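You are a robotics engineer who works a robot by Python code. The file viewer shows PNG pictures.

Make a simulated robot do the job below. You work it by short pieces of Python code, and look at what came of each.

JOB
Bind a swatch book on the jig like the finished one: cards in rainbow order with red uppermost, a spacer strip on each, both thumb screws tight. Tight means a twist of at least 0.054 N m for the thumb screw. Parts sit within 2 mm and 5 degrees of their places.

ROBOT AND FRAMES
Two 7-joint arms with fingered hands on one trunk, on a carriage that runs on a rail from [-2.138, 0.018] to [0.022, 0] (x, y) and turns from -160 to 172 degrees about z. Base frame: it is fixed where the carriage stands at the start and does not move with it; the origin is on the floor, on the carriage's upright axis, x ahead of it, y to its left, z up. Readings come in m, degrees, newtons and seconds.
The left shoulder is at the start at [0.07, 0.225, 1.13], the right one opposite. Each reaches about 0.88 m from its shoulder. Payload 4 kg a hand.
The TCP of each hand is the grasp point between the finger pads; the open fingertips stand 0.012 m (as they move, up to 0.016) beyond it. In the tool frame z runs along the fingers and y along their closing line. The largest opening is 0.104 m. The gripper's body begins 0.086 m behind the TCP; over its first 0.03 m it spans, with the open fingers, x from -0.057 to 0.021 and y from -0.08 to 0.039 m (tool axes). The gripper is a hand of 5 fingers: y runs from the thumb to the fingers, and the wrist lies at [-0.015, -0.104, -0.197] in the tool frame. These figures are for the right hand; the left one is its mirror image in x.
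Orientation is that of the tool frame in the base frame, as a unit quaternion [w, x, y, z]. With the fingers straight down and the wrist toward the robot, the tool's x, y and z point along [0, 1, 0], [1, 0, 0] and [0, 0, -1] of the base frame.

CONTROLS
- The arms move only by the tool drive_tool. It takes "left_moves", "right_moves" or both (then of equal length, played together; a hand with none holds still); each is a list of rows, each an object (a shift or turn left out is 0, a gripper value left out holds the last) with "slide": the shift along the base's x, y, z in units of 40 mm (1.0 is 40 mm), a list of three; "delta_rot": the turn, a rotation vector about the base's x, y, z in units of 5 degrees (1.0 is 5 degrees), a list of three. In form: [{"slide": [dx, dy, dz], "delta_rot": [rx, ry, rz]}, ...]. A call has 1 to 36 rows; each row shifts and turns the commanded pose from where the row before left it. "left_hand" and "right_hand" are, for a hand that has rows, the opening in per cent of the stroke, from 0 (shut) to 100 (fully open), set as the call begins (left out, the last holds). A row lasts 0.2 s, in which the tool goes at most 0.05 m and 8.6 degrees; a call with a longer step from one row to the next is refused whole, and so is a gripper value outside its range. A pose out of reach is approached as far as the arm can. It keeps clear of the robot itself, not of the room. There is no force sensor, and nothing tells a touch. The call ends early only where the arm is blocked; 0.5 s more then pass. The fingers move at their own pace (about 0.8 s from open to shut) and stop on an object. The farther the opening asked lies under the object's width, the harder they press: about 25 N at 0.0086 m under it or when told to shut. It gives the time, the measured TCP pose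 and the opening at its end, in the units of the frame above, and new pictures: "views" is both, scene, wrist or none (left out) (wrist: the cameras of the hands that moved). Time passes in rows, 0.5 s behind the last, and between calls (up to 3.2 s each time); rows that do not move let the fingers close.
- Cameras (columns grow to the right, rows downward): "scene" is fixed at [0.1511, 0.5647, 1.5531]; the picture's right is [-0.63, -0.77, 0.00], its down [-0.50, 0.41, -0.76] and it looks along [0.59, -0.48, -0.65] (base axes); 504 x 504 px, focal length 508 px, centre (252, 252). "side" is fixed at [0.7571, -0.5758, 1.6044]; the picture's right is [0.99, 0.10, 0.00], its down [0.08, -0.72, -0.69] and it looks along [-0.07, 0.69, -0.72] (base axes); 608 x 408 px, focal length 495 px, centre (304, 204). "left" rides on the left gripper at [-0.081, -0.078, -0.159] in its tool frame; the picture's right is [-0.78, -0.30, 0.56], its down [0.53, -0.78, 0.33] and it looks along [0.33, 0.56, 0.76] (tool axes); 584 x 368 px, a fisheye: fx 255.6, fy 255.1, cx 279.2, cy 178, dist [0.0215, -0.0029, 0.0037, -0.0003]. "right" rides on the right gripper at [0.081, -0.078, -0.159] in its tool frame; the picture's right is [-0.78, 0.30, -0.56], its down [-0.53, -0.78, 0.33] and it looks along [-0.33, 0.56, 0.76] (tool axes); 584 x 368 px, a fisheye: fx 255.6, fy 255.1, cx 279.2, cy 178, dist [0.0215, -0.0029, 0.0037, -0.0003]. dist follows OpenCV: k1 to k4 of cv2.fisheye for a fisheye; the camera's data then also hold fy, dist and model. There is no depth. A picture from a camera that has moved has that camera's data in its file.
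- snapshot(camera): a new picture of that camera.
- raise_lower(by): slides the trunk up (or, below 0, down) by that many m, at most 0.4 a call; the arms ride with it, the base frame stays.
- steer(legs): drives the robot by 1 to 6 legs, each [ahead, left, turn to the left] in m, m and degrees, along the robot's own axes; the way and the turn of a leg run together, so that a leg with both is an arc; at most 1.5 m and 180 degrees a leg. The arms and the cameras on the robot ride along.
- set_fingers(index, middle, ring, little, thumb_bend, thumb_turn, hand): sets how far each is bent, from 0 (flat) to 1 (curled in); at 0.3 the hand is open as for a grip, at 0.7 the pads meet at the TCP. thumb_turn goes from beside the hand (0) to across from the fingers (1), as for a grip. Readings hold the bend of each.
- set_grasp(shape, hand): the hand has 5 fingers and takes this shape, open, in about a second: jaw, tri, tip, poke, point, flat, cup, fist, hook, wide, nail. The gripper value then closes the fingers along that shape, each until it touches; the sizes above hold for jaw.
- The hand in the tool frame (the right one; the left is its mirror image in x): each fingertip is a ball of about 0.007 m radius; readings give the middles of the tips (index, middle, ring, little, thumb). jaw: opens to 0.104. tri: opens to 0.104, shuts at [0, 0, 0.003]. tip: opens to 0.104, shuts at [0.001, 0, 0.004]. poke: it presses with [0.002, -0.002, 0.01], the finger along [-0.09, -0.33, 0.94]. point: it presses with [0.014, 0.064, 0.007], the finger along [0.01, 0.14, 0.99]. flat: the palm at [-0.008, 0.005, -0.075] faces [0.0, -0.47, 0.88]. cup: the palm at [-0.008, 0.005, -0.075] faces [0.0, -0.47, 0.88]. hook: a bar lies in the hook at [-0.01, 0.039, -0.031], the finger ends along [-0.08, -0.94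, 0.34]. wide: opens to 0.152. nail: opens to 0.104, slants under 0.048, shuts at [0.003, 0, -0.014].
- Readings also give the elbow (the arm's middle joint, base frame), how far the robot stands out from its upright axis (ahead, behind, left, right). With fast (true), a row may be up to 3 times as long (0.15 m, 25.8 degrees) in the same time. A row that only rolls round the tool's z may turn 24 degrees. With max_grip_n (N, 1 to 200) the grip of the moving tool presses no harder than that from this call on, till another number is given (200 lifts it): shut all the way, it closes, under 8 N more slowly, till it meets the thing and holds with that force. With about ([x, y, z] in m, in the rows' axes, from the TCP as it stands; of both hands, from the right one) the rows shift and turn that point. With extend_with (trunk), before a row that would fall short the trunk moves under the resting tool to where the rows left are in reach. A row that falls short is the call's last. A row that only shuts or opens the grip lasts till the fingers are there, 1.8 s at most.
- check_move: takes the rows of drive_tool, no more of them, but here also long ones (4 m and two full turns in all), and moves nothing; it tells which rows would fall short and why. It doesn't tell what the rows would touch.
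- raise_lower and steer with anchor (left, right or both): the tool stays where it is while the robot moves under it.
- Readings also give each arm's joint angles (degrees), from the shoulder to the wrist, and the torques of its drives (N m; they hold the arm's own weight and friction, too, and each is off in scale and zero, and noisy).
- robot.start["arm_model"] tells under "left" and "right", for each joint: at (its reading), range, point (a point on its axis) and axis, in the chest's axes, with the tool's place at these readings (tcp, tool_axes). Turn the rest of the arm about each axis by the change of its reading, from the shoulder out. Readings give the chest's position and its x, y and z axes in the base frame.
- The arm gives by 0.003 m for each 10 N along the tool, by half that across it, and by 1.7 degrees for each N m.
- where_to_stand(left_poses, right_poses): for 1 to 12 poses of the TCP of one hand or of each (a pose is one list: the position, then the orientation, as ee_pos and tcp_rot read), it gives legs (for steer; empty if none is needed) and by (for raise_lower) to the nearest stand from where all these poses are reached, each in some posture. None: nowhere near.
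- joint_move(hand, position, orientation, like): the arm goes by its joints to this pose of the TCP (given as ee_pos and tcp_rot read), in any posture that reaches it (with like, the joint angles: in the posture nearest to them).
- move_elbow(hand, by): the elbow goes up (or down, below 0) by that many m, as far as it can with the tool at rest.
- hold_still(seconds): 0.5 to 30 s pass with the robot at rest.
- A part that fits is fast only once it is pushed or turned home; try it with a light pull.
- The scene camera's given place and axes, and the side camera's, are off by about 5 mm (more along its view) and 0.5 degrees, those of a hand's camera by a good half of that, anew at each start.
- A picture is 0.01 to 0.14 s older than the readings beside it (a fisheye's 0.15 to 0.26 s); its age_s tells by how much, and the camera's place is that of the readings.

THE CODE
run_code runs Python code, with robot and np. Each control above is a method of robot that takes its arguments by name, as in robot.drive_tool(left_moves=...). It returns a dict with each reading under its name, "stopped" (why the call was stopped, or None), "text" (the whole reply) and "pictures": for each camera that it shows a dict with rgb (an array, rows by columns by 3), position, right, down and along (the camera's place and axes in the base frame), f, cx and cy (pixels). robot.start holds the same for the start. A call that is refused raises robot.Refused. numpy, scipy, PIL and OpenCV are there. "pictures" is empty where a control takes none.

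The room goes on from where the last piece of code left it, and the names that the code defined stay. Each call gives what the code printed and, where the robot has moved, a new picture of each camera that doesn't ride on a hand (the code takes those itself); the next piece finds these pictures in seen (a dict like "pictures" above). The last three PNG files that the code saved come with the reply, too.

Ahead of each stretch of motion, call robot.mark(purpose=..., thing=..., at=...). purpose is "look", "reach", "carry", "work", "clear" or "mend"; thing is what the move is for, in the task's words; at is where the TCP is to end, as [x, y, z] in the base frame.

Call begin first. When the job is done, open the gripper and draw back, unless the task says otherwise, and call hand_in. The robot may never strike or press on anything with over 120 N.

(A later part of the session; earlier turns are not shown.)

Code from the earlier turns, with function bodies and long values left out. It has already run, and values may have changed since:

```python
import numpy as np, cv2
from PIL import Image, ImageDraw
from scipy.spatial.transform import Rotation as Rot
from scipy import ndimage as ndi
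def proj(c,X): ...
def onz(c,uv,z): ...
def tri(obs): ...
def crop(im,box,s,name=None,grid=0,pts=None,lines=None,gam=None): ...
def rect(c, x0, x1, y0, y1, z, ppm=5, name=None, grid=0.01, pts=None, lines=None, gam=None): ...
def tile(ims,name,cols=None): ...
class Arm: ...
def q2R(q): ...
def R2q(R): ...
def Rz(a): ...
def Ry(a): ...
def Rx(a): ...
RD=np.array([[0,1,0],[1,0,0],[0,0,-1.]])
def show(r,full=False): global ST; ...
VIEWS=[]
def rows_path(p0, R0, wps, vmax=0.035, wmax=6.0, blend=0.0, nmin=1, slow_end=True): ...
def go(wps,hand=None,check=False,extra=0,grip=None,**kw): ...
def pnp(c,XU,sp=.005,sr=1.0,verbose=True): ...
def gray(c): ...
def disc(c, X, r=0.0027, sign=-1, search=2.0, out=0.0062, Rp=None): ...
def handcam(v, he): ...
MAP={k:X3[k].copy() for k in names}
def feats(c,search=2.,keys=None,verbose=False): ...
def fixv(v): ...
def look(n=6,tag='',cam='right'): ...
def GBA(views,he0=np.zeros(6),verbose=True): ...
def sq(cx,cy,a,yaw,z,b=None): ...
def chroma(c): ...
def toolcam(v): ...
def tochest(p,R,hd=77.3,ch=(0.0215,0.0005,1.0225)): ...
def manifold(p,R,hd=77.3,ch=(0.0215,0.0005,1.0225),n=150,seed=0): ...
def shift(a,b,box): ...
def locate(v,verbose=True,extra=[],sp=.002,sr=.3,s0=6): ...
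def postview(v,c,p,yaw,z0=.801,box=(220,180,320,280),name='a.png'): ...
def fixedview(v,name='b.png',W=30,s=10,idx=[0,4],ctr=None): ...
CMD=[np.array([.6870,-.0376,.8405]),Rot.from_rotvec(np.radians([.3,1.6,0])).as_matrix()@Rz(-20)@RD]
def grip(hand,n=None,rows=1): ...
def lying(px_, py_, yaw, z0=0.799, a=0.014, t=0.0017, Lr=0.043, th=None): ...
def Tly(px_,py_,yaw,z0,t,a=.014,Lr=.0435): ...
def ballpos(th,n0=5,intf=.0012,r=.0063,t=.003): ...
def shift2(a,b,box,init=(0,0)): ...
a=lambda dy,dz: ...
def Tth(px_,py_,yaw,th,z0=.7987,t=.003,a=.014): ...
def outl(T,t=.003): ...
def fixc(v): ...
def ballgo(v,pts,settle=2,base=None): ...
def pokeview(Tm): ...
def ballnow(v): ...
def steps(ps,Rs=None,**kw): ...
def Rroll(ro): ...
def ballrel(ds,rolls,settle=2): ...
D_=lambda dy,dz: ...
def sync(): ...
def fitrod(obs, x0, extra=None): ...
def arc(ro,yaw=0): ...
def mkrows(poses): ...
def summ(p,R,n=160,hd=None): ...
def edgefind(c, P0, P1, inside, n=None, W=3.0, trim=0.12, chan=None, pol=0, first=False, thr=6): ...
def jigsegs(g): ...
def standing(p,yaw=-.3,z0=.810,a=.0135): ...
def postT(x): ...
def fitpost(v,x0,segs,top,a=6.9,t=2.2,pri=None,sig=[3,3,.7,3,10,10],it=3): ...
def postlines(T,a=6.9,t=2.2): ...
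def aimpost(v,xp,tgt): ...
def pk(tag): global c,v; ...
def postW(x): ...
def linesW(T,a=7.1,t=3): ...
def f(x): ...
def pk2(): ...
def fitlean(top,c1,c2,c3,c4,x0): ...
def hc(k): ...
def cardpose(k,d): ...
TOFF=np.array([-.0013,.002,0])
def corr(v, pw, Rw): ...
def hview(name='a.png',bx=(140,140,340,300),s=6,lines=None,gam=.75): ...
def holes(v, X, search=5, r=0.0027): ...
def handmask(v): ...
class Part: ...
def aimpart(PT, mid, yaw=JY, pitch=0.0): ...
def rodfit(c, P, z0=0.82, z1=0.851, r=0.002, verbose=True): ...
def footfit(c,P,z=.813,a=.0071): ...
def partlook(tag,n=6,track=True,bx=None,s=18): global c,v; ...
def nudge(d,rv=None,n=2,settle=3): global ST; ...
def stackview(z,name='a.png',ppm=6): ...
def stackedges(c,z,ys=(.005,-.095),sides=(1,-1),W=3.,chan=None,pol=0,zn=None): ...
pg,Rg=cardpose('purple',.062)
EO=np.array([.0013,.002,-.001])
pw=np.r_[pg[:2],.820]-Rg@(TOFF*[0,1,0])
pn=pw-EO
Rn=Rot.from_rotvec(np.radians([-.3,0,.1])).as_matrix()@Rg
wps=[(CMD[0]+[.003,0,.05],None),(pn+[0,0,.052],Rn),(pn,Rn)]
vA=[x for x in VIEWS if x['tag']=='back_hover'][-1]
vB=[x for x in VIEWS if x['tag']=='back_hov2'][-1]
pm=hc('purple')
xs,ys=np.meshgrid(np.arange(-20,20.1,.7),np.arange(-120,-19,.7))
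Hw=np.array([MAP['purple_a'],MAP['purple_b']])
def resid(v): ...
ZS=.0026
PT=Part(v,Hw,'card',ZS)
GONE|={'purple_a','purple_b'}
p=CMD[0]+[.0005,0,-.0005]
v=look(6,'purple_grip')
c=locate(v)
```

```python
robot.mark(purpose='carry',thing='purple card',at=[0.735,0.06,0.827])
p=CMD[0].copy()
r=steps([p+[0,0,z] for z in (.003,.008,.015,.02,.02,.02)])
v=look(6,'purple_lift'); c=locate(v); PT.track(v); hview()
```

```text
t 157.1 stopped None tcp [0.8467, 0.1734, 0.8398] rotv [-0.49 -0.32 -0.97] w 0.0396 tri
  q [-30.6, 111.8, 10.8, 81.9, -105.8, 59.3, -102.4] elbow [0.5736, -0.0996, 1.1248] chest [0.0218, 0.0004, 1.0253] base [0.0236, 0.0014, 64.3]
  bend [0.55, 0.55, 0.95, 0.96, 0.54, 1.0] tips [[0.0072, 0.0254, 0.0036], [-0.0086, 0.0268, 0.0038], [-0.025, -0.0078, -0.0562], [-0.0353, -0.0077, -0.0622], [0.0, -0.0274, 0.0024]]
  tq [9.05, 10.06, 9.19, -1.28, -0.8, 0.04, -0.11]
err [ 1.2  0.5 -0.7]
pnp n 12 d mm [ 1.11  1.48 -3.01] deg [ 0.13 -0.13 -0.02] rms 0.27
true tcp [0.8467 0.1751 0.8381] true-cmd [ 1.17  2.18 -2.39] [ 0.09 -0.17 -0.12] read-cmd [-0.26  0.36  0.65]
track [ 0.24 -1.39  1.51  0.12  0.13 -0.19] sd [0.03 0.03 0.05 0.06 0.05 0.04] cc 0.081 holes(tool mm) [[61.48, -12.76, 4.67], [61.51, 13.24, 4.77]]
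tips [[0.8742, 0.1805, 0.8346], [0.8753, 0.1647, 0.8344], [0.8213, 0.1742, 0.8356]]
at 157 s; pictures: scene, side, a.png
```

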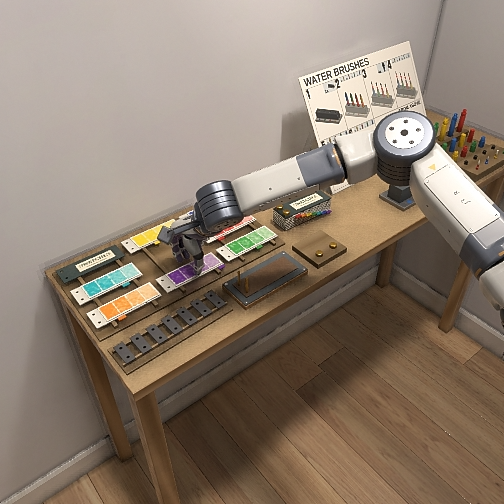

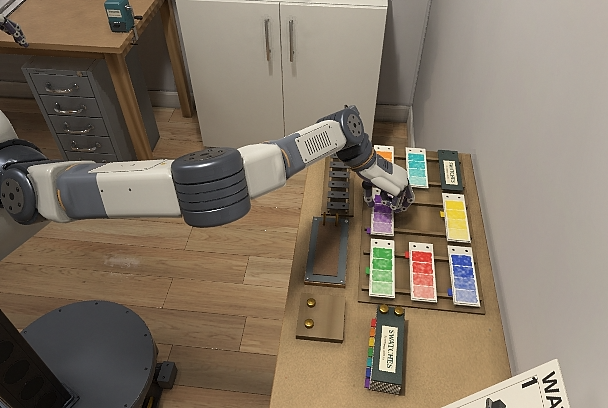

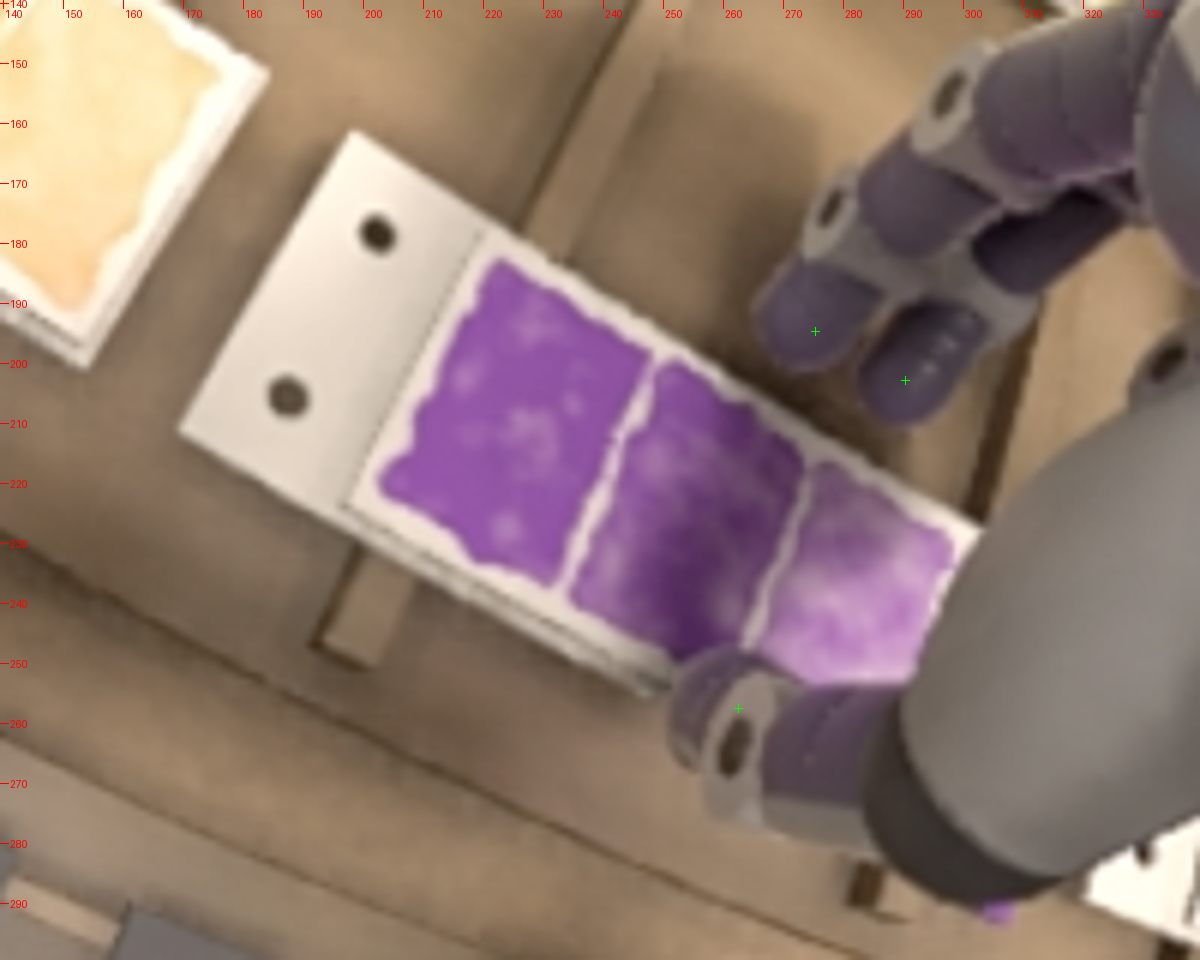

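```python
def rehole(k,search=4):
    for s in 'ab':
        d=disc(c,MAP[k+'_'+s],search=search); X=onz(c,d['uv'],MAP[k+'_'+s][2]); print(k,s,((X-MAP[k+'_'+s])*1000).round(2)); yield X
Hw=np.array(list(rehole('purple')))
robot.mark(purpose='mend',thing='purple card',at=[float(pg[0]),float(pg[1]),0.8165])
p=CMD[0].copy(); dz=.8165-(v['ptrue'][2]+.0008)
r=steps([p,p+[0,0,dz*.2],p+[0,0,dz*.55],p+[0,0,dz*.85],p+[0,0,dz],p+[0,0,dz],p+[0,0,dz]],right_hand=55.)
v=look(6,'purple_down2'); c=locate(v); hview()
Hw=np.array(list(rehole('purple')))
```

```text
purple a [-0.4  -0.27  0.  ]
purple b [-0.44 -0.35  0.  ]
t 159.1 stopped None tcp [0.8451, 0.1735, 0.8177] rotv [-0.49 -0.32 -0.97] w 0.056 tri
  q [-33.8, 111.8, 10.8, 81.9, -107.0, 56.7, -100.0] elbow [0.5763, -0.0919, 1.1195] chest [0.0217, 0.0004, 1.0253] base [0.0236, 0.0014, 64.3]
  bend [0.48, 0.48, 0.95, 0.96, 0.5, 1.0] tips [[0.009, 0.0353, 0.0047], [-0.0088, 0.0348, 0.0034], [-0.0248, -0.0071, -0.0545], [-0.0353, -0.0077, -0.0622], [0.0002, -0.0369, 0.0024]]
  tq [10.14, 9.41, 8.23, -1.32, -0.83, 0.16, 0.01]
err [-0.4  0.6 -0.4]
pnp n 10 d mm [-0.09  1.72 -1.71] deg [ 0.07 -0.05 -0.06] rms 0.27
true tcp [0.8466 0.1751 0.8161] true-cmd [ 1.13  2.2  -1.98] [ 0.03 -0.17 -0.15] read-cmd [ 1.16  0.35 -0.23]
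tips [[0.8841, 0.1821, 0.8115], [0.8833, 0.1644, 0.8129], [0.8117, 0.1746, 0.8136]]
purple a [-0.46 -0.32  0.  ]
purple b [-0.47 -0.4   0.  ]
at 159 s; pictures: scene, side, a.png
```

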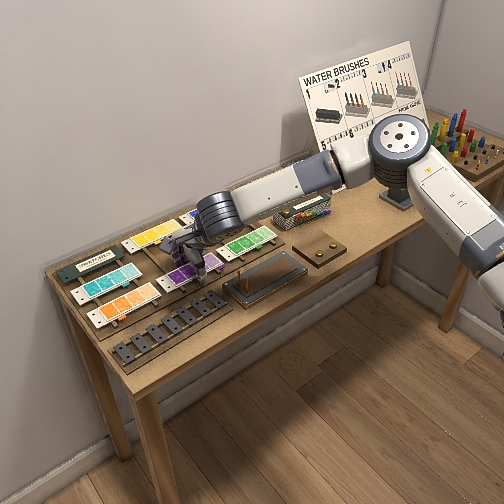

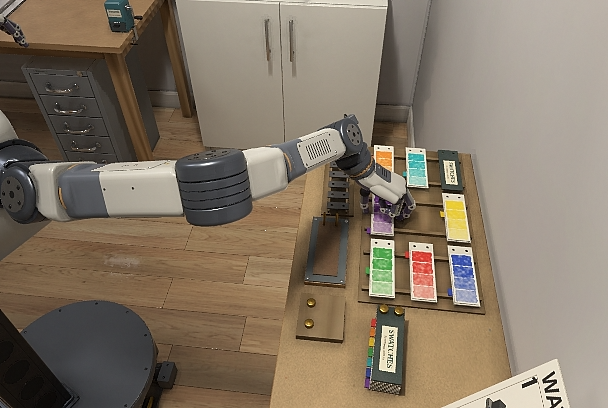

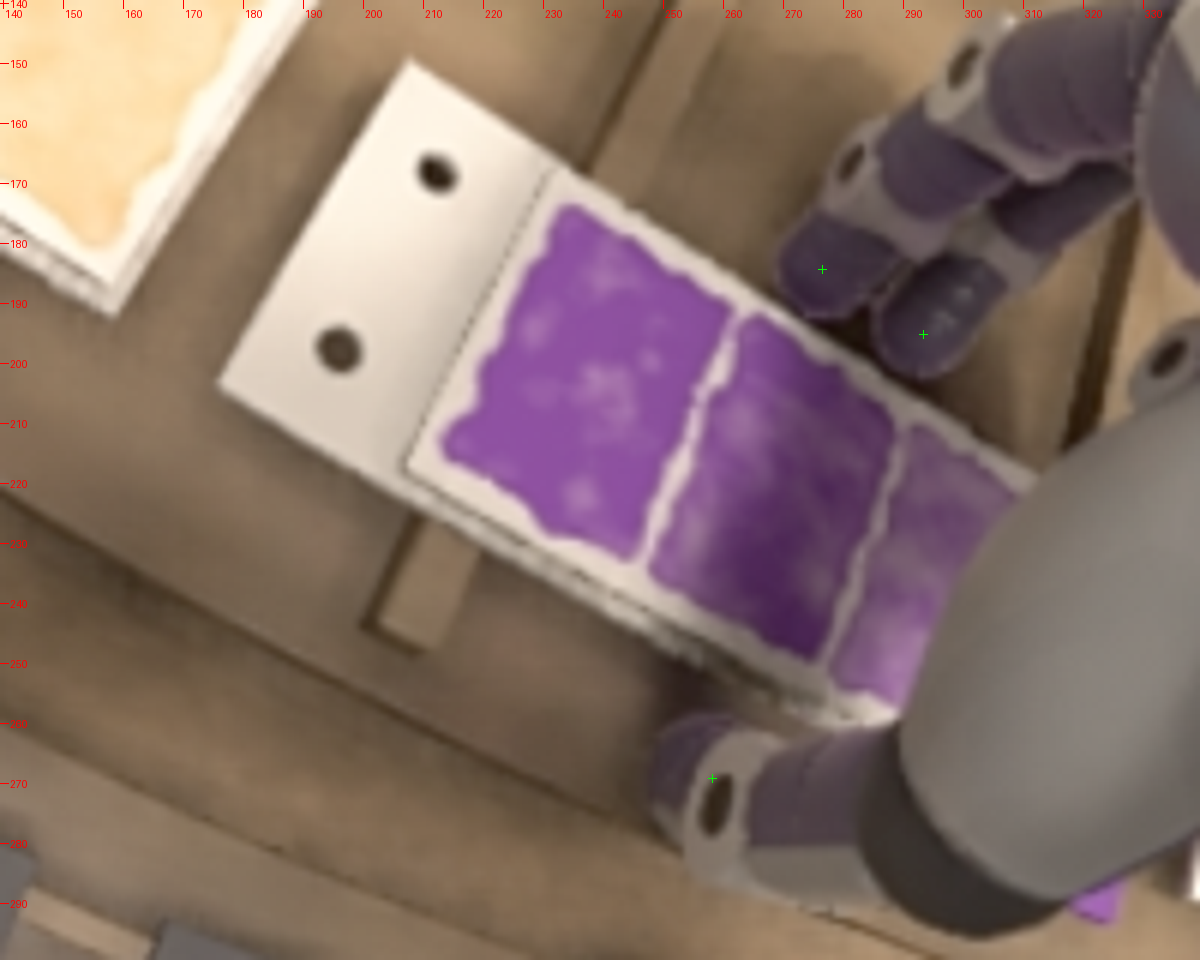

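```python
PT=Part(v,Hw,'card',ZS); print(len(PT.P),(PT.holes()*1000).round(2))
p=CMD[0]+[0,0,.0003]
r=steps([p]*4,right_hand=38.,max_grip_n=10)
v=look(6,'purple_grip2'); c=locate(v); PT.track(v); hview()
```

```text
5247 [[ 61.5  -11.84  -0.05]
 [ 61.37  14.16   0.03]]
t 161.1 stopped None tcp [0.845, 0.1736, 0.8179] rotv [-0.49 -0.32 -0.97] w 0.0348 tri
  q [-33.8, 111.8, 10.8, 81.9, -106.9, 56.7, -100.0] elbow [0.5763, -0.0919, 1.1195] chest [0.0217, 0.0004, 1.0253] base [0.0236, 0.0014, 64.3]
  bend [0.56, 0.56, 0.99, 0.99, 0.56, 1.0] tips [[0.0089, 0.0247, 0.0036], [-0.0091, 0.025, 0.0042], [-0.0247, -0.0068, -0.0616], [-0.0359, -0.0078, -0.0657], [0.0002, -0.0251, 0.0034]]
  tq [9.99, 9.31, 8.74, -1.1, -0.8, 0.05, -0.1]
err [-0.5  0.7 -0.5]
pnp n 10 d mm [-0.03  1.67 -2.02] deg [ 0.06 -0.03 -0.05] rms 0.26
true tcp [0.8465 0.1751 0.816 ] true-cmd [ 1.04  2.16 -2.36] [ 0.02 -0.11 -0.13] read-cmd [ 1.06  0.37 -0.29]
track [0. 0. 0. 0. 0. 0.] sd [0.03 0.03 0.03 0.06 0.06 0.05] cc -0.137 holes(tool mm) [[61.5, -11.84, -0.05], [61.37, 14.16, 0.03]]
tips [[0.8734, 0.1822, 0.8124], [0.8734, 0.1642, 0.8119], [0.8234, 0.1743, 0.8126]]
at 161 s; pictures: scene, side, a.png
```

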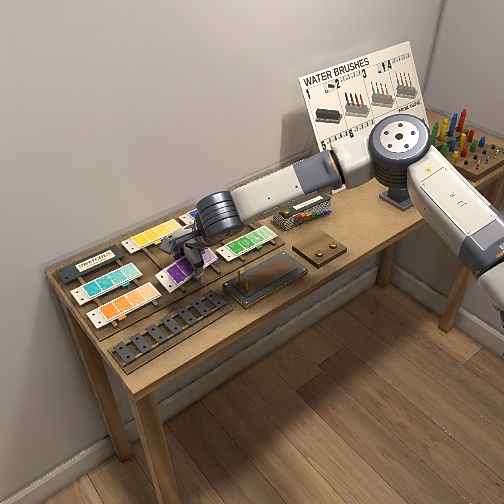

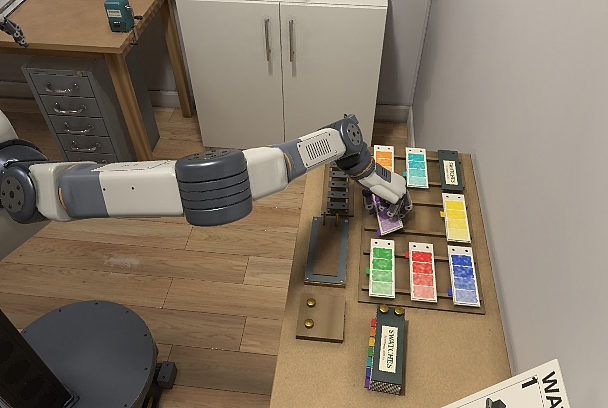

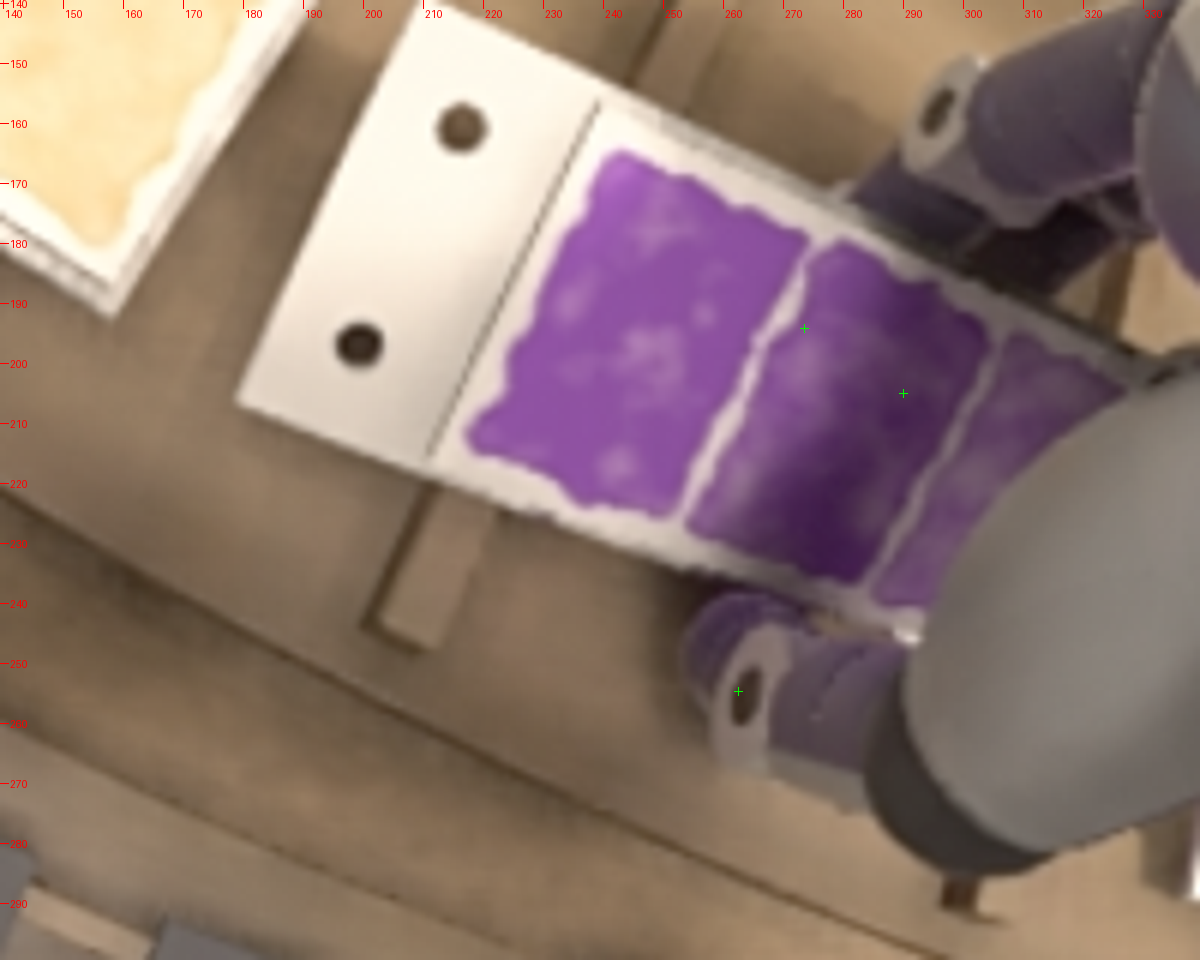

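```python
robot.mark(purpose='mend',thing='purple card',at=[float(pg[0]),float(pg[1]),0.8178])
p=CMD[0].copy(); Rn=Ry(-.9)@CMD[1]
r=steps([p+[0,0,.0005],p+[.0005,0,.0012],p+[.001,0,.002],p+[.001,0,.002],p+[.001,0,.002]],Rs=[CMD[1],Ry(-.45)@CMD[1],Rn,Rn,Rn],right_hand=60.,max_grip_n=4)
v=look(6,'purple_down3'); c=locate(v); hview()
```

```text
t 162.8 stopped None tcp [0.8468, 0.1725, 0.8216] rotv [-0.32 -0.81 -0.97] w 0.0604 tri
  q [-32.9, 111.6, 10.3, 82.4, -107.9, 56.9, -99.5] elbow [0.5728, -0.0935, 1.1206] chest [0.0218, 0.0004, 1.0253] base [0.0236, 0.0014, 64.3]
  bend [0.46, 0.46, 0.95, 0.96, 0.48, 1.0] tips [[0.0081, 0.038, 0.0046], [-0.0085, 0.0386, 0.0043], [-0.0246, -0.0068, -0.0559], [-0.0363, -0.0076, -0.0616], [0.0004, -0.0393, 0.0022]]
  tq [10.05, 9.47, 9.23, -1.82, -0.72, 0.1, -0.05]
err [ 0.3 -0.4  1.2]
pnp n 10 d mm [ 1.33  1.65 -2.48] deg [ 0.02 -0.08  0.  ] rms 0.29
true tcp [0.8477 0.1747 0.819 ] true-cmd [ 1.16  1.76 -1.38] [ 0.14 -0.02 -0.05] read-cmd [-0.39  0.06  1.02]
tips [[0.8878, 0.1808, 0.815], [0.8882, 0.1642, 0.8154], [0.8104, 0.1743, 0.8162]]
at 163 s; pictures: scene, side, a.png
```

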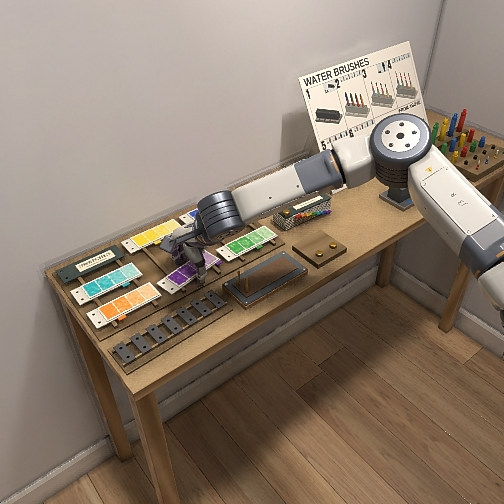

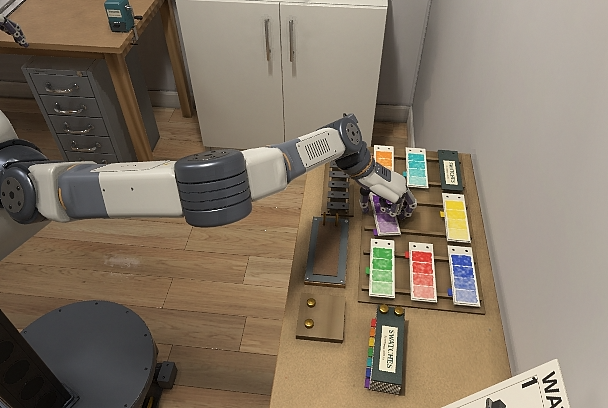

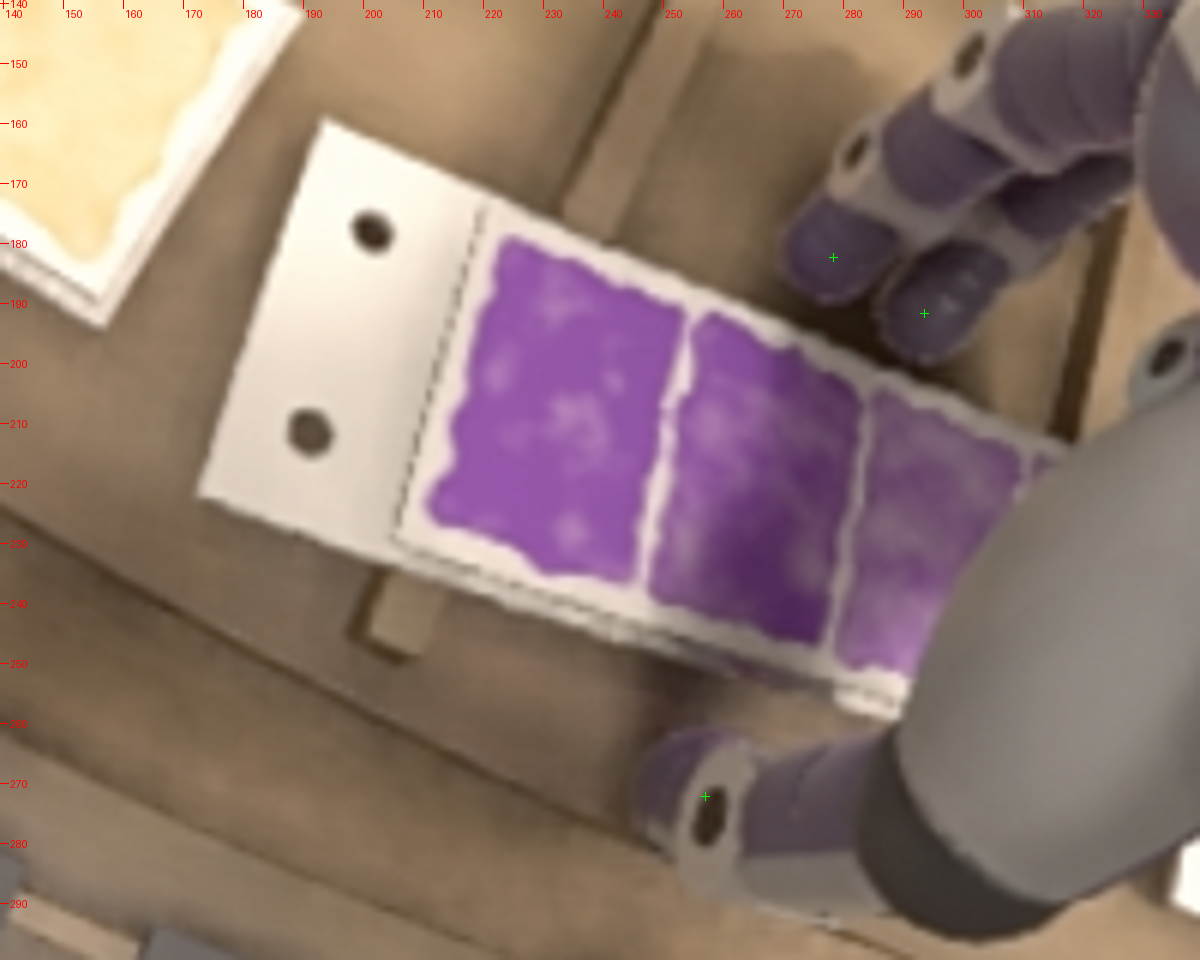

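```python
def thick(vv,k,ys=(.007,-.008),yaw=None):
    cc=vv['pnp']; m=hc(k); yaw=(1.4 if k[:2]=='sp' else -.9) if yaw is None else yaw; Rj=Rz(yaw)
    out=[]
    for s in (1,-1):
        P0=m+Rj@[s*.024,ys[0],0 if s>0 else -.002]; P1=m+Rj@[s*.024,ys[1],0 if s>0 else -.002]
        E=edgefind(cc,P0,P1,m+Rj@[0,np.mean(ys),0],n=8,W=2.2,trim=0,thr=3,pol=-1 if k[:2]!='sp' and k not in('back','front') else 0)
        if len(E)<4: return None
        out.append(np.median([((onz(cc,u,m[2])-m)@Rj)[0]*1000 for t,u,nn,mm in E]))
    d=m-cc['t']; sl=(d@Rj)[0]/-d[2]
    return np.round(out,2),round(sl,2)
for tg in ('back_hover','back_hov2','purple_down','back_in1'):
    vv=[x for x in VIEWS if x['tag']==tg][-1]
    for k in ('purple','green','red','yellow','teal','blue','orange','back','front','sp0','sp1','sp2'):
        if k+'_a' in vv['obs'] and k+'_b' in vv['obs']:
            o=thick(vv,k)
            if o: (a1,a2),sl=o; print(tg,k,o,'t(bias-free) %.2f'%((-a2-a1)/sl),'t(raw) %.2f'%((-a2-24)/sl))
```

```text
back_hover purple (array([ 24.15, -24.15]), -0.02) t(bias-free) -0.00 t(raw) -7.50
back_hover yellow (array([ 24.56, -24.21]), 0.78) t(bias-free) -0.45 t(raw) 0.27
back_hover teal (array([ 24.44, -24.13]), 0.38) t(bias-free) -0.82 t(raw) 0.34
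back_hover back (array([ 23.96, -24.09]), 0.39) t(bias-free) 0.33 t(raw) 0.23
back_hover front (array([ 24.25, -24.17]), 0.79) t(bias-free) -0.10 t(raw) 0.22
back_hov2 purple (array([ 24.4 , -24.64]), 0.9) t(bias-free) 0.27 t(raw) 0.71
back_hov2 green (array([ 24.62, -24.79]), 0.9) t(bias-free) 0.19 t(raw) 0.88
back_hov2 red (array([ 24.69, -25.12]), 1.27) t(bias-free) 0.34 t(raw) 0.88
back_hov2 blue (array([ 24.54, -25.46]), 1.65) t(bias-free) 0.56 t(raw) 0.88
back_hov2 sp0 (array([ 24.27, -23.97]), 0.43) t(bias-free) -0.70 t(raw) -0.07
back_hov2 sp1 (array([ 24.33, -23.88]), 0.43) t(bias-free) -1.05 t(raw) -0.28
back_hov2 sp2 (array([ 24.3 , -23.94]), 0.43) t(bias-free) -0.84 t(raw) -0.14
purple_down purple (array([ 24.31, -24.15]), 0.49) t(bias-free) -0.33 t(raw) 0.31
purple_down yellow (array([ 24.8 , -24.43]), 1.44) t(bias-free) -0.26 t(raw) 0.30
purple_down teal (array([ 24.59, -24.33]), 0.96) t(bias-free) -0.27 t(raw) 0.34
purple_down orange (array([ 24.41, -24.06]), 0.48) t(bias-free) -0.73 t(raw) 0.12
back_in1 purple (array([ 24.41, -24.65]), 0.96) t(bias-free) 0.25 t(raw) 0.68
back_in1 green (array([ 24.64, -24.7 ]), 0.96) t(bias-free) 0.06 t(raw) 0.73
back_in1 red (array([ 24.63, -25.14]), 1.35) t(bias-free) 0.38 t(raw) 0.84
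back_in1 blue (array([ 24.21, -26.66]), 1.75) t(bias-free) 1.40 t(raw) 1.52
back_in1 sp0 (array([ 24.2, -24. ]), 0.46) t(bias-free) -0.43 t(raw) 0.00
back_in1 sp1 (array([ 24.29, -23.95]), 0.46) t(bias-free) -0.74 t(raw) -0.11
back_in1 sp2 (array([ 24.25, -24.02]), 0.46) t(bias-free) -0.50 t(raw) 0.04
at 163 s; pictures: none, as the robot has not moved
```

```python
vs=[[x for x in VIEWS if x['tag']==tg][-1] for tg in ('p2over','p2in2','posts')]
ims=[]
for vv in vs:
    cc=vv['pnp']; u=proj(cc,[.858,-.09,.825]); im=np.clip(vv['f32'],0,255).astype(np.uint8)
    ims.append(crop(im,(u[0]-32,u[1]-32,u[0]+32,u[1]+32),10,grid=5,gam=.7))
tile(ims,'a.png'); print([x['tag'] for x in VIEWS])
```

```text
['after turn', 'tip open', 'hover p1', 'at p1', 'at p1 b', 'at p1 c', 'p1 held', 'p1 fallen', 'prepoke', 'poke1', 'poke2', 'poke3', 'poke4', 'poke', 'poke', 'poke', 'poke', 'poke', 'poke', 'poke', 'poke', 'poke', 'poke', 'dragged', 'poke', 'dragged2', 'poke', 'pre-steer', 'nail open', 'nail hover', 'nail down', 'nail closed', 'nail shut', 'nail lift', 'nail roll1', 'p1 over pocket', 'p1 upright', 'p1 in pocket', 'p1 in pocket2', 'p1 released', 'hover p2', 'p2hover', 'p2low', 'p2down', 'p2grip', 'p2lift', 'p2lift2', 'p2over', 'p2near', 'p2in', 'p2in2', 'p2rel', 'p2rel2', 'p2push', 'p2push', 'p2push2', 'p2push3', 'p2push4', 'posts', 'back_hover', 'back_down', 'back_grip', 'back_lift', 'back_hov2', 'back_al1', 'back_al2', 'back_in1', 'back_in2', 'back_rel', 'back_sq', 'purple_down', 'purple_down', 'purple_grip', 'purple_lift', 'purple_down2', 'purple_grip2', 'purple_down3']
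at 163 s; pictures: a.png
```

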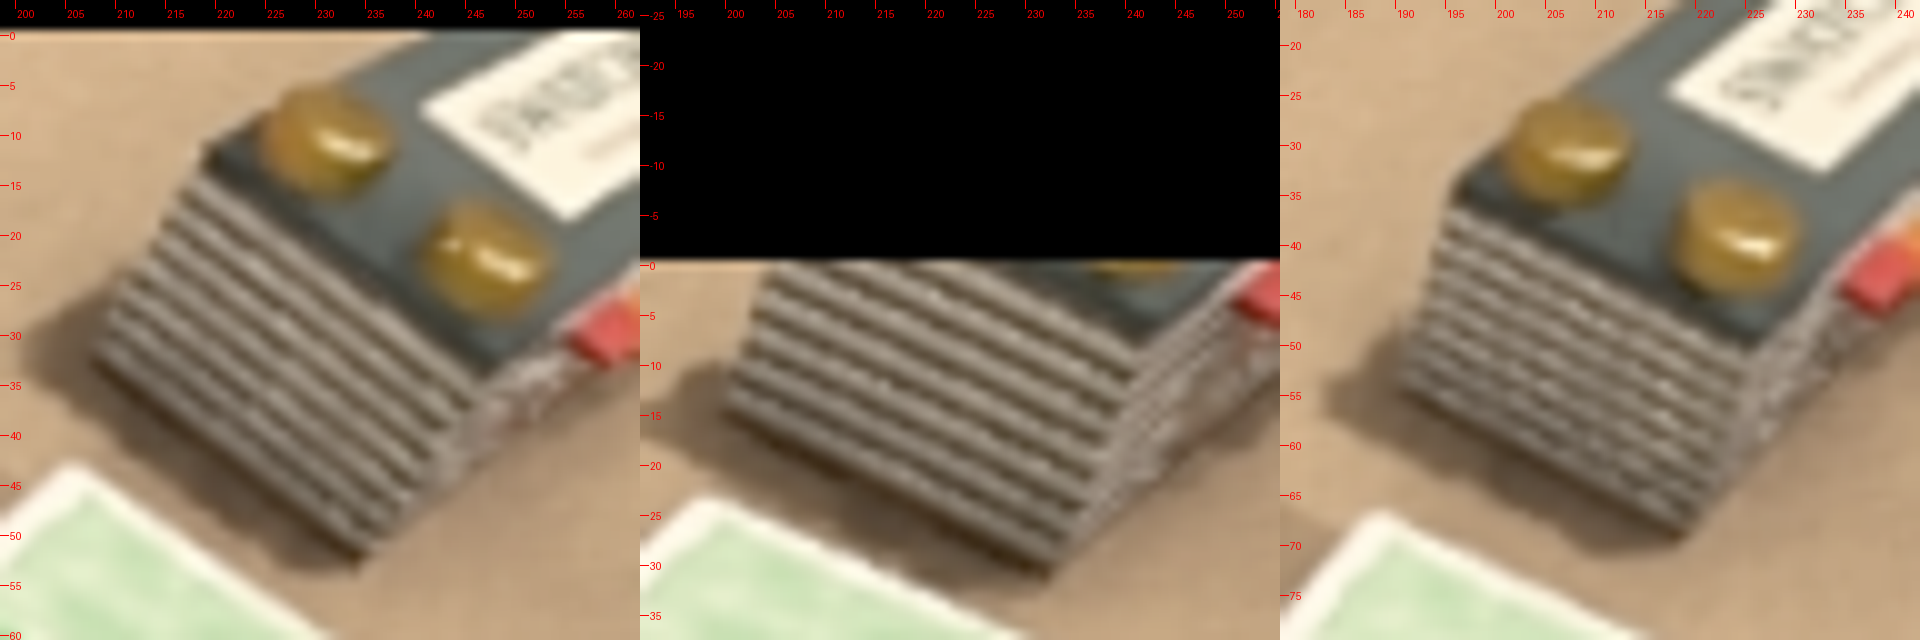

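```python
c1,c2,c3=[x['pnp'] for x in vs]
print(tri([(c1,[246.2,31.2]),(c2,[241.8,5.6]),(c3,[225.3,47.8])]),tri([(c1,[219,11.3]),(c3,[196.2,33.2])]))
print(tri([(c1,[234.2,52.8]),(c2,[232.5,31.3]),(c3,[218.5,69.6])]))
ims=[]
for cc,vv in zip((c1,c2,c3),vs):
    xs=np.arange(.89,.825,-.0001); zs=np.arange(.855,.795,-.0001); X,Z=np.meshgrid(xs,zs)
    u=proj(cc,np.stack([X,-.0805-(X-.858)*0.02+0*X,Z],-1)).astype(np.float32)
    im=cv2.remap(np.clip(vv['f32'],0,255).astype(np.uint8),u[...,0],u[...,1],cv2.INTER_CUBIC); I=Image.fromarray((255*(im/255.)**.7).astype(np.uint8)); d=ImageDraw.Draw(I)
    for z in np.arange(.8,.855,.005): d.line([(0,(.855-z)*1e4),(10,(.855-z)*1e4)],fill=(255,0,0)); d.text((12,(.855-z)*1e4-5),'%d'%round(z*1000),fill=(255,0,0))
    ims.append(I)
tile(ims,'a.png')
```

```text
(array([ 0.83942329, -0.09182602,  0.83486951]), [array([0.4 , 0.29]), array([-0.58, -0.05]), array([ 0.2 , -0.17])]) (array([ 0.88497956, -0.09259862,  0.83600293]), [array([-0.02, -0.04]), array([0.03, 0.03])])
(array([ 0.83580833, -0.08237886,  0.80210292]), [array([0.23, 0.12]), array([-0.38, -0.02]), array([ 0.18, -0.06])])
at 163 s; pictures: a.png
```

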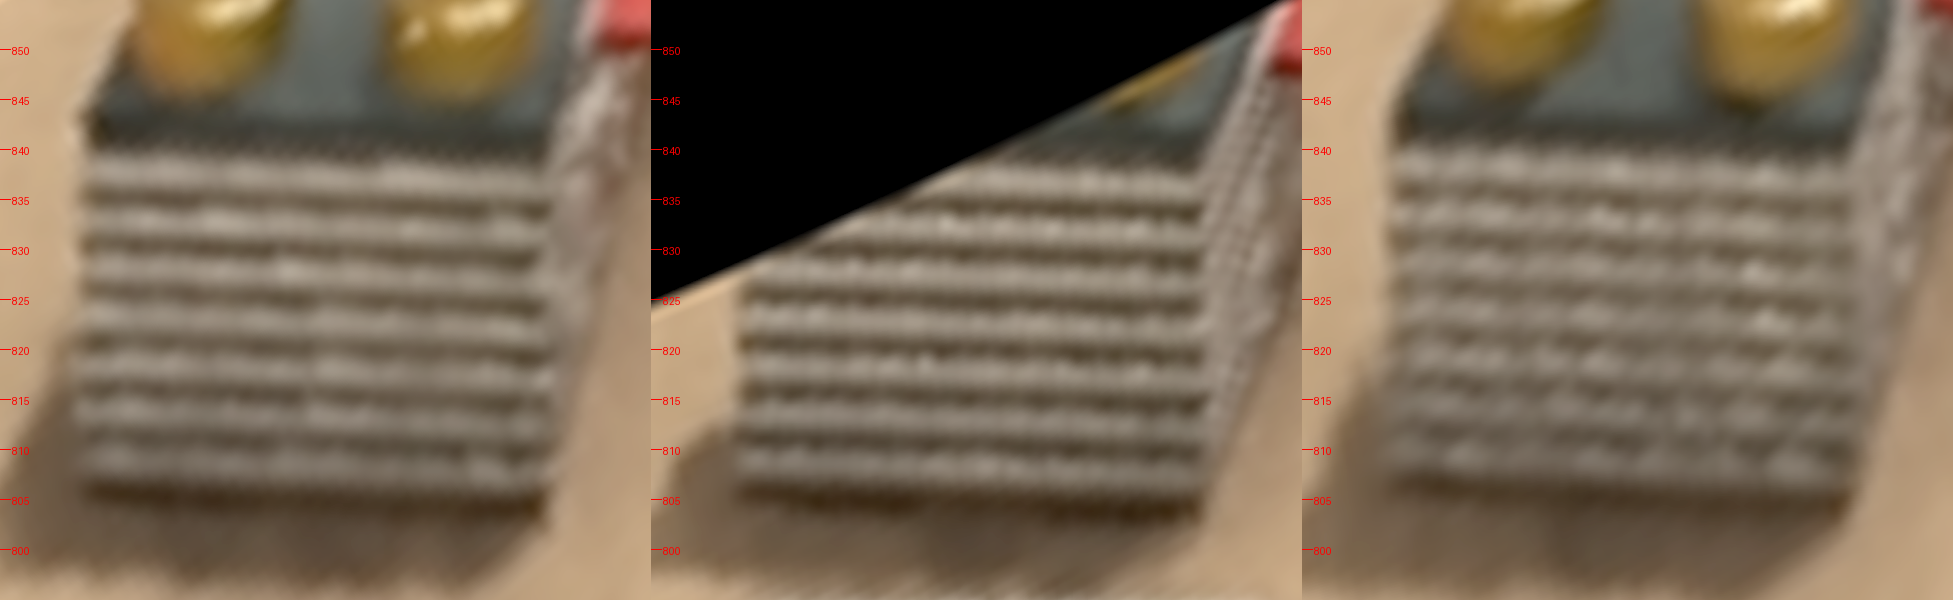

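```python
Hw=np.array([onz(c,disc(c,onz(c,u,.8158),search=3)['uv'],.8158) for u in ([191.3,211.7],[201.7,178])]); print(Hw,np.linalg.norm(Hw[1]-Hw[0]))
def gripPose(Hw,d,z=.8177,pitch=-.9,yoff=.0015):
    X=Hw[1]-Hw[0]; yaw=np.degrees(np.arctan2(X[1],X[0])); Rg=Rz(yaw)@Ry(pitch)@RD
    pg=Hw.mean(0)+Rz(yaw)@[-yoff,-d,0]; pg[2]=z; return pg,Rg
pw,Rw=gripPose(Hw,.062); pn,Rn=corr(v,pw,Rw); print(pw,(pn-CMD[0])*1000)
r=go([(pn,Rn)],vmax=.003,wmax=3,extra=2,hand=54)
v=look(6,'purple_down4'); c=locate(v); hview(); print((v['ptrue']-pw)*1000,np.degrees(Rot.from_matrix(v['Rtrue']@Rw.T).as_rotvec()))
```

```text
[[0.82756767 0.23466357 0.8158    ]
 [0.85315387 0.23890648 0.8158    ]] 0.025935611273527996
[0.84902381 0.17537491 0.8177    ] [ 1.3577159   0.71812023 -1.30381986]
t 164.5 stopped None tcp [0.8482, 0.1748, 0.8192] rotv [-0.32 -0.81  9.01] w 0.0559 tri
  q [-29.2, 107.8, 9.8, 82.8, -108.3, 53.0, -111.3] elbow [0.5742, -0.1152, 1.1088] chest [0.0221, 0.0012, 1.0219] base [0.0236, 0.0014, 64.3]
  bend [0.49, 0.49, 0.95, 0.96, 0.49, 1.0] tips [[0.0075, 0.0353, 0.0041], [-0.0088, 0.0347, 0.0043], [-0.0246, -0.0068, -0.0559], [-0.0363, -0.0076, -0.0616], [0.0002, -0.0361, 0.0029]]
  tq [9.39, 10.48, 9.73, -0.72, -0.77, 0.0, 0.0]
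  rows 8 err mm [0.3 1.2 0.1] deg [-0.26  0.03 -0.46]
pnp n 12 d mm [ 1.25  1.56 -2.83] deg [-0.   -0.09  0.05] rms 0.33
true tcp [0.8487 0.1756 0.8177] true-cmd [ 0.87  1.99 -1.34] [-0.16 -0.01 -0.42] read-cmd [-0.69  0.36  1.34]
tips [[0.8847, 0.1876, 0.8142], [0.8866, 0.1714, 0.814], [0.8153, 0.1691, 0.8144]]
[-0.29066584  0.22911483  0.0439278 ] [-0.29563032  0.01313477 -0.37203531]
at 165 s; pictures: scene, side, a.png
```

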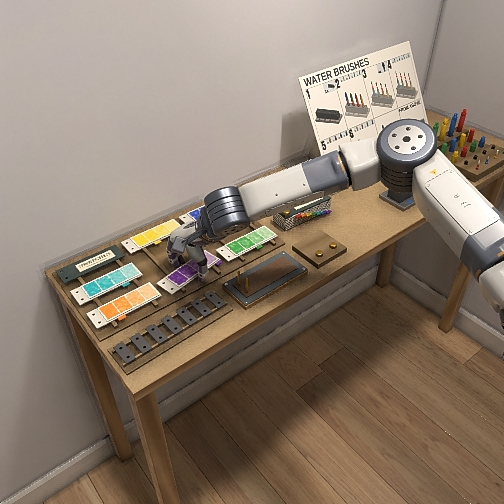

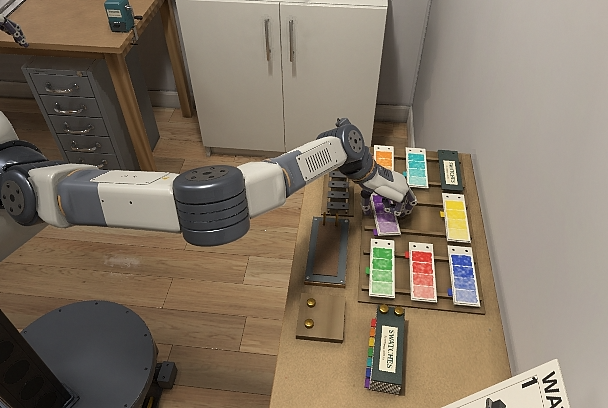

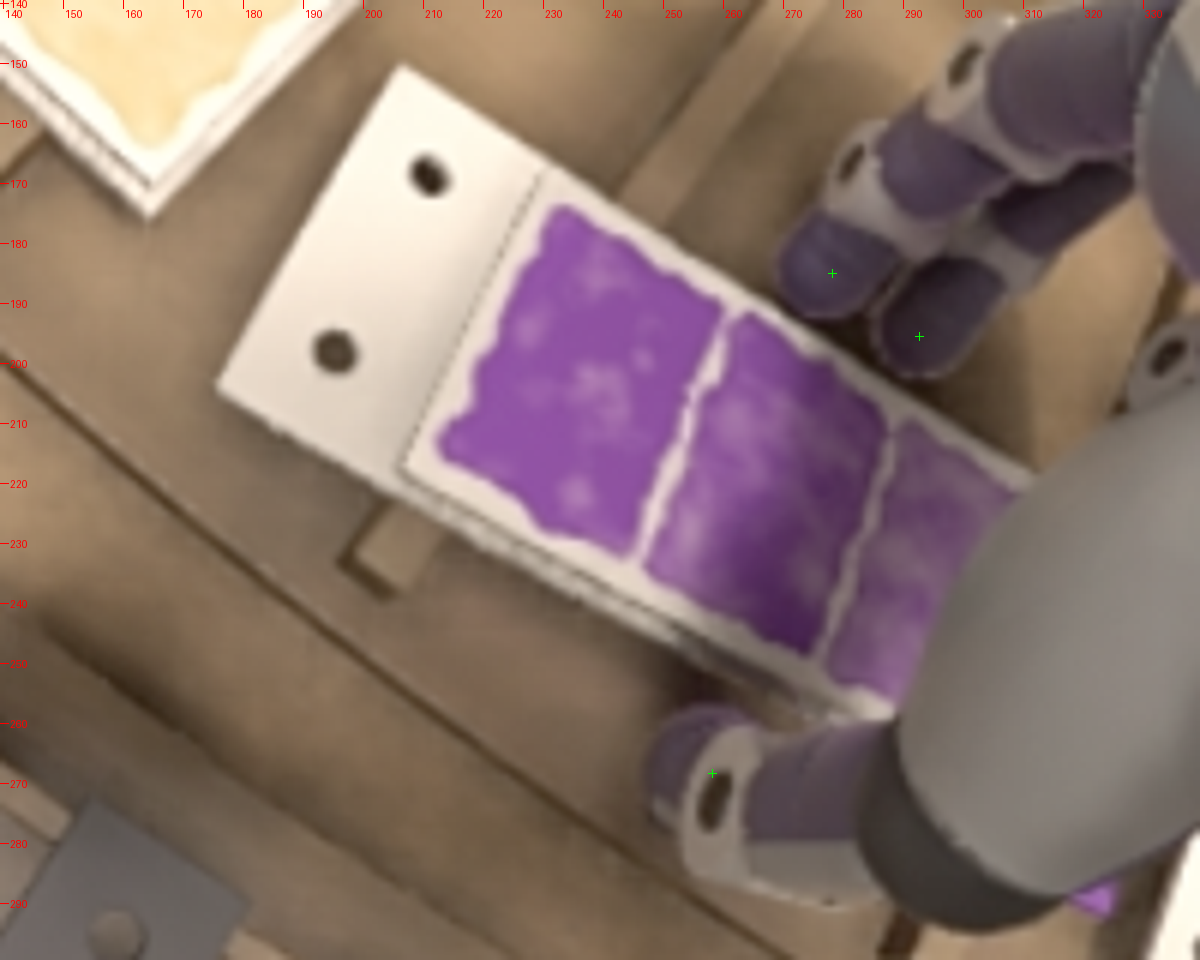

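```python
Hw=np.array([onz(c,disc(c,h,search=3)['uv'],.8158) for h in Hw])
PT=Part(v,Hw,'card',ZS); print(len(PT.P),(PT.holes()*1000).round(2))
r=steps([CMD[0]]*3,right_hand=40.,max_grip_n=4)
v=look(6,'purple_grip3'); c=locate(v); PT.track(v); hview()
```

```text
5390 [[ 61.58 -11.69   1.46]
 [ 61.84  14.3    1.84]]
t 165.8 stopped None tcp [0.8482, 0.1748, 0.8193] rotv [-0.32 -0.81  9.01] w 0.0449 tri
  q [-29.2, 107.8, 9.8, 82.8, -108.3, 53.0, -111.3] elbow [0.5742, -0.1152, 1.1088] chest [0.0221, 0.0012, 1.0219] base [0.0236, 0.0014, 64.3]
  bend [0.53, 0.53, 0.99, 1.0, 0.53, 1.0] tips [[0.0089, 0.0289, 0.0041], [-0.0093, 0.0293, 0.0044], [-0.025, -0.0073, -0.0611], [-0.0361, -0.0072, -0.0667], [-0.0002, -0.0313, 0.0027]]
  tq [8.82, 10.41, 9.53, -0.79, -0.81, 0.02, 0.0]
err [0.3 1.2 0.2]
pnp n 12 d mm [ 1.16  1.68 -2.83] deg [ 0.01 -0.13  0.05] rms 0.31
true tcp [0.8487 0.1758 0.8178] true-cmd [ 0.82  2.16 -1.24] [-0.12 -0.03 -0.44] read-cmd [-0.75  0.37  1.4 ]
track [-0.22 -0.47 -0.01 -0.36 -0.   -0.34] sd [0.02 0.02 0.02 0.05 0.04 0.03] cc 0.994 holes(tool mm) [[61.29, -12.55, 1.53], [61.71, 13.45, 1.75]]
tips [[0.8781, 0.1881, 0.8142], [0.8813, 0.1702, 0.814], [0.82, 0.1697, 0.8147]]
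at 166 s; pictures: scene, side, a.png
```

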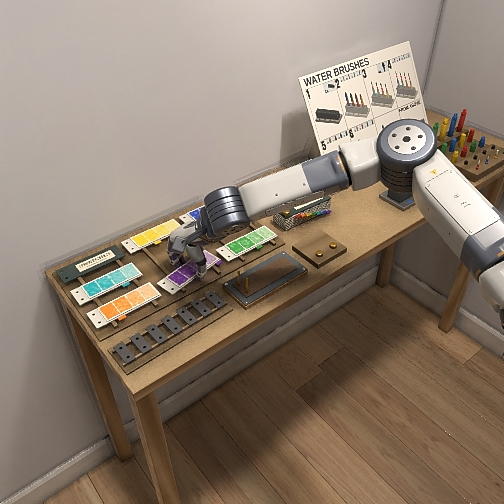

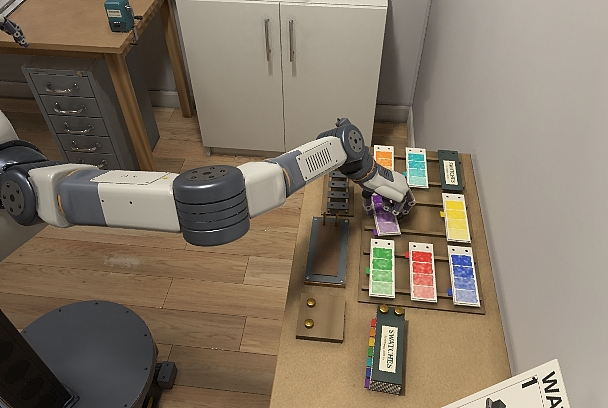

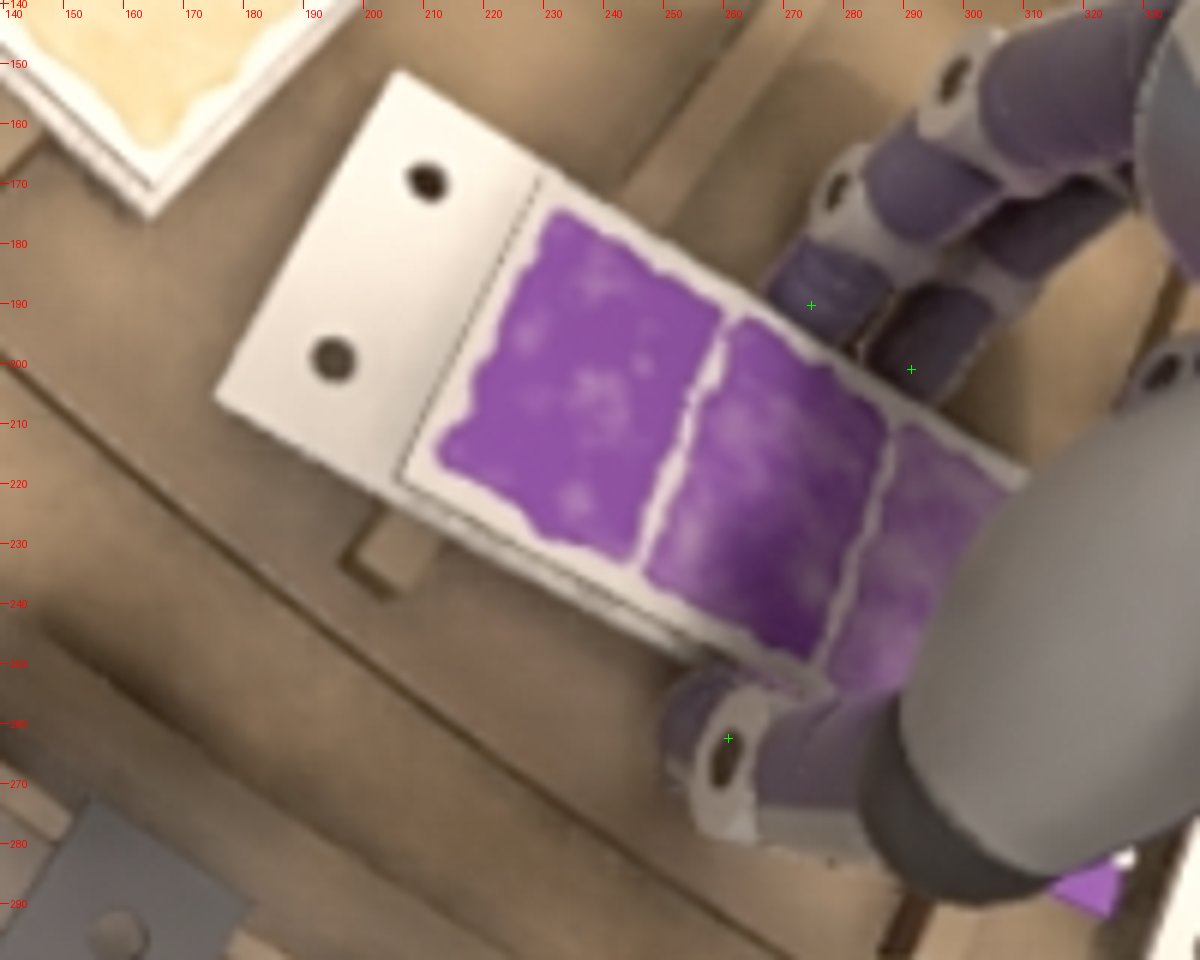

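```python
robot.mark(purpose='carry',thing='purple card',at=[0.735,0.06,0.827])
p=CMD[0].copy()
r=steps([p+[0,0,z] for z in (.002,.007,.014,.02,.02,.02)])
v=look(6,'purple_lift2'); c=locate(v); PT.track(v); hview()
```

```text
t 167.1 stopped None tcp [0.8481, 0.1754, 0.8395] rotv [-0.32 -0.81  9.01] w 0.0441 tri
  q [-26.1, 108.1, 9.5, 82.7, -106.9, 55.2, -113.3] elbow [0.5743, -0.1168, 1.1102] chest [0.0221, 0.0012, 1.0219] base [0.0236, 0.0014, 64.3]
  bend [0.53, 0.53, 0.99, 1.0, 0.53, 1.0] tips [[0.0089, 0.0289, 0.0041], [-0.0093, 0.0293, 0.0044], [-0.0246, -0.0059, -0.0612], [-0.0361, -0.0072, -0.0667], [-0.0002, -0.0313, 0.0027]]
  tq [8.42, 10.59, 9.89, -0.52, -0.77, -0.09, -0.06]
err [0.2 1.8 0.4]
pnp n 15 d mm [ 1.03  1.39 -3.08] deg [ 0.   -0.05 -0.04] rms 0.23
true tcp [0.8488 0.1762 0.8378] true-cmd [ 0.95  2.59 -1.33] [-0.06  0.   -0.48] read-cmd [-0.16  1.26  1.68]
track [-0.18 -0.52 -0.   -0.37 -0.06 -0.44] sd [0.02 0.02 0.02 0.04 0.03 0.03] cc 0.993 holes(tool mm) [[61.31, -12.69, 1.6], [61.77, 13.3, 1.81]]
tips [[0.8782, 0.1885, 0.8341], [0.8814, 0.1706, 0.8339], [0.8201, 0.1701, 0.8346]]
at 167 s; pictures: scene, side, a.png
```

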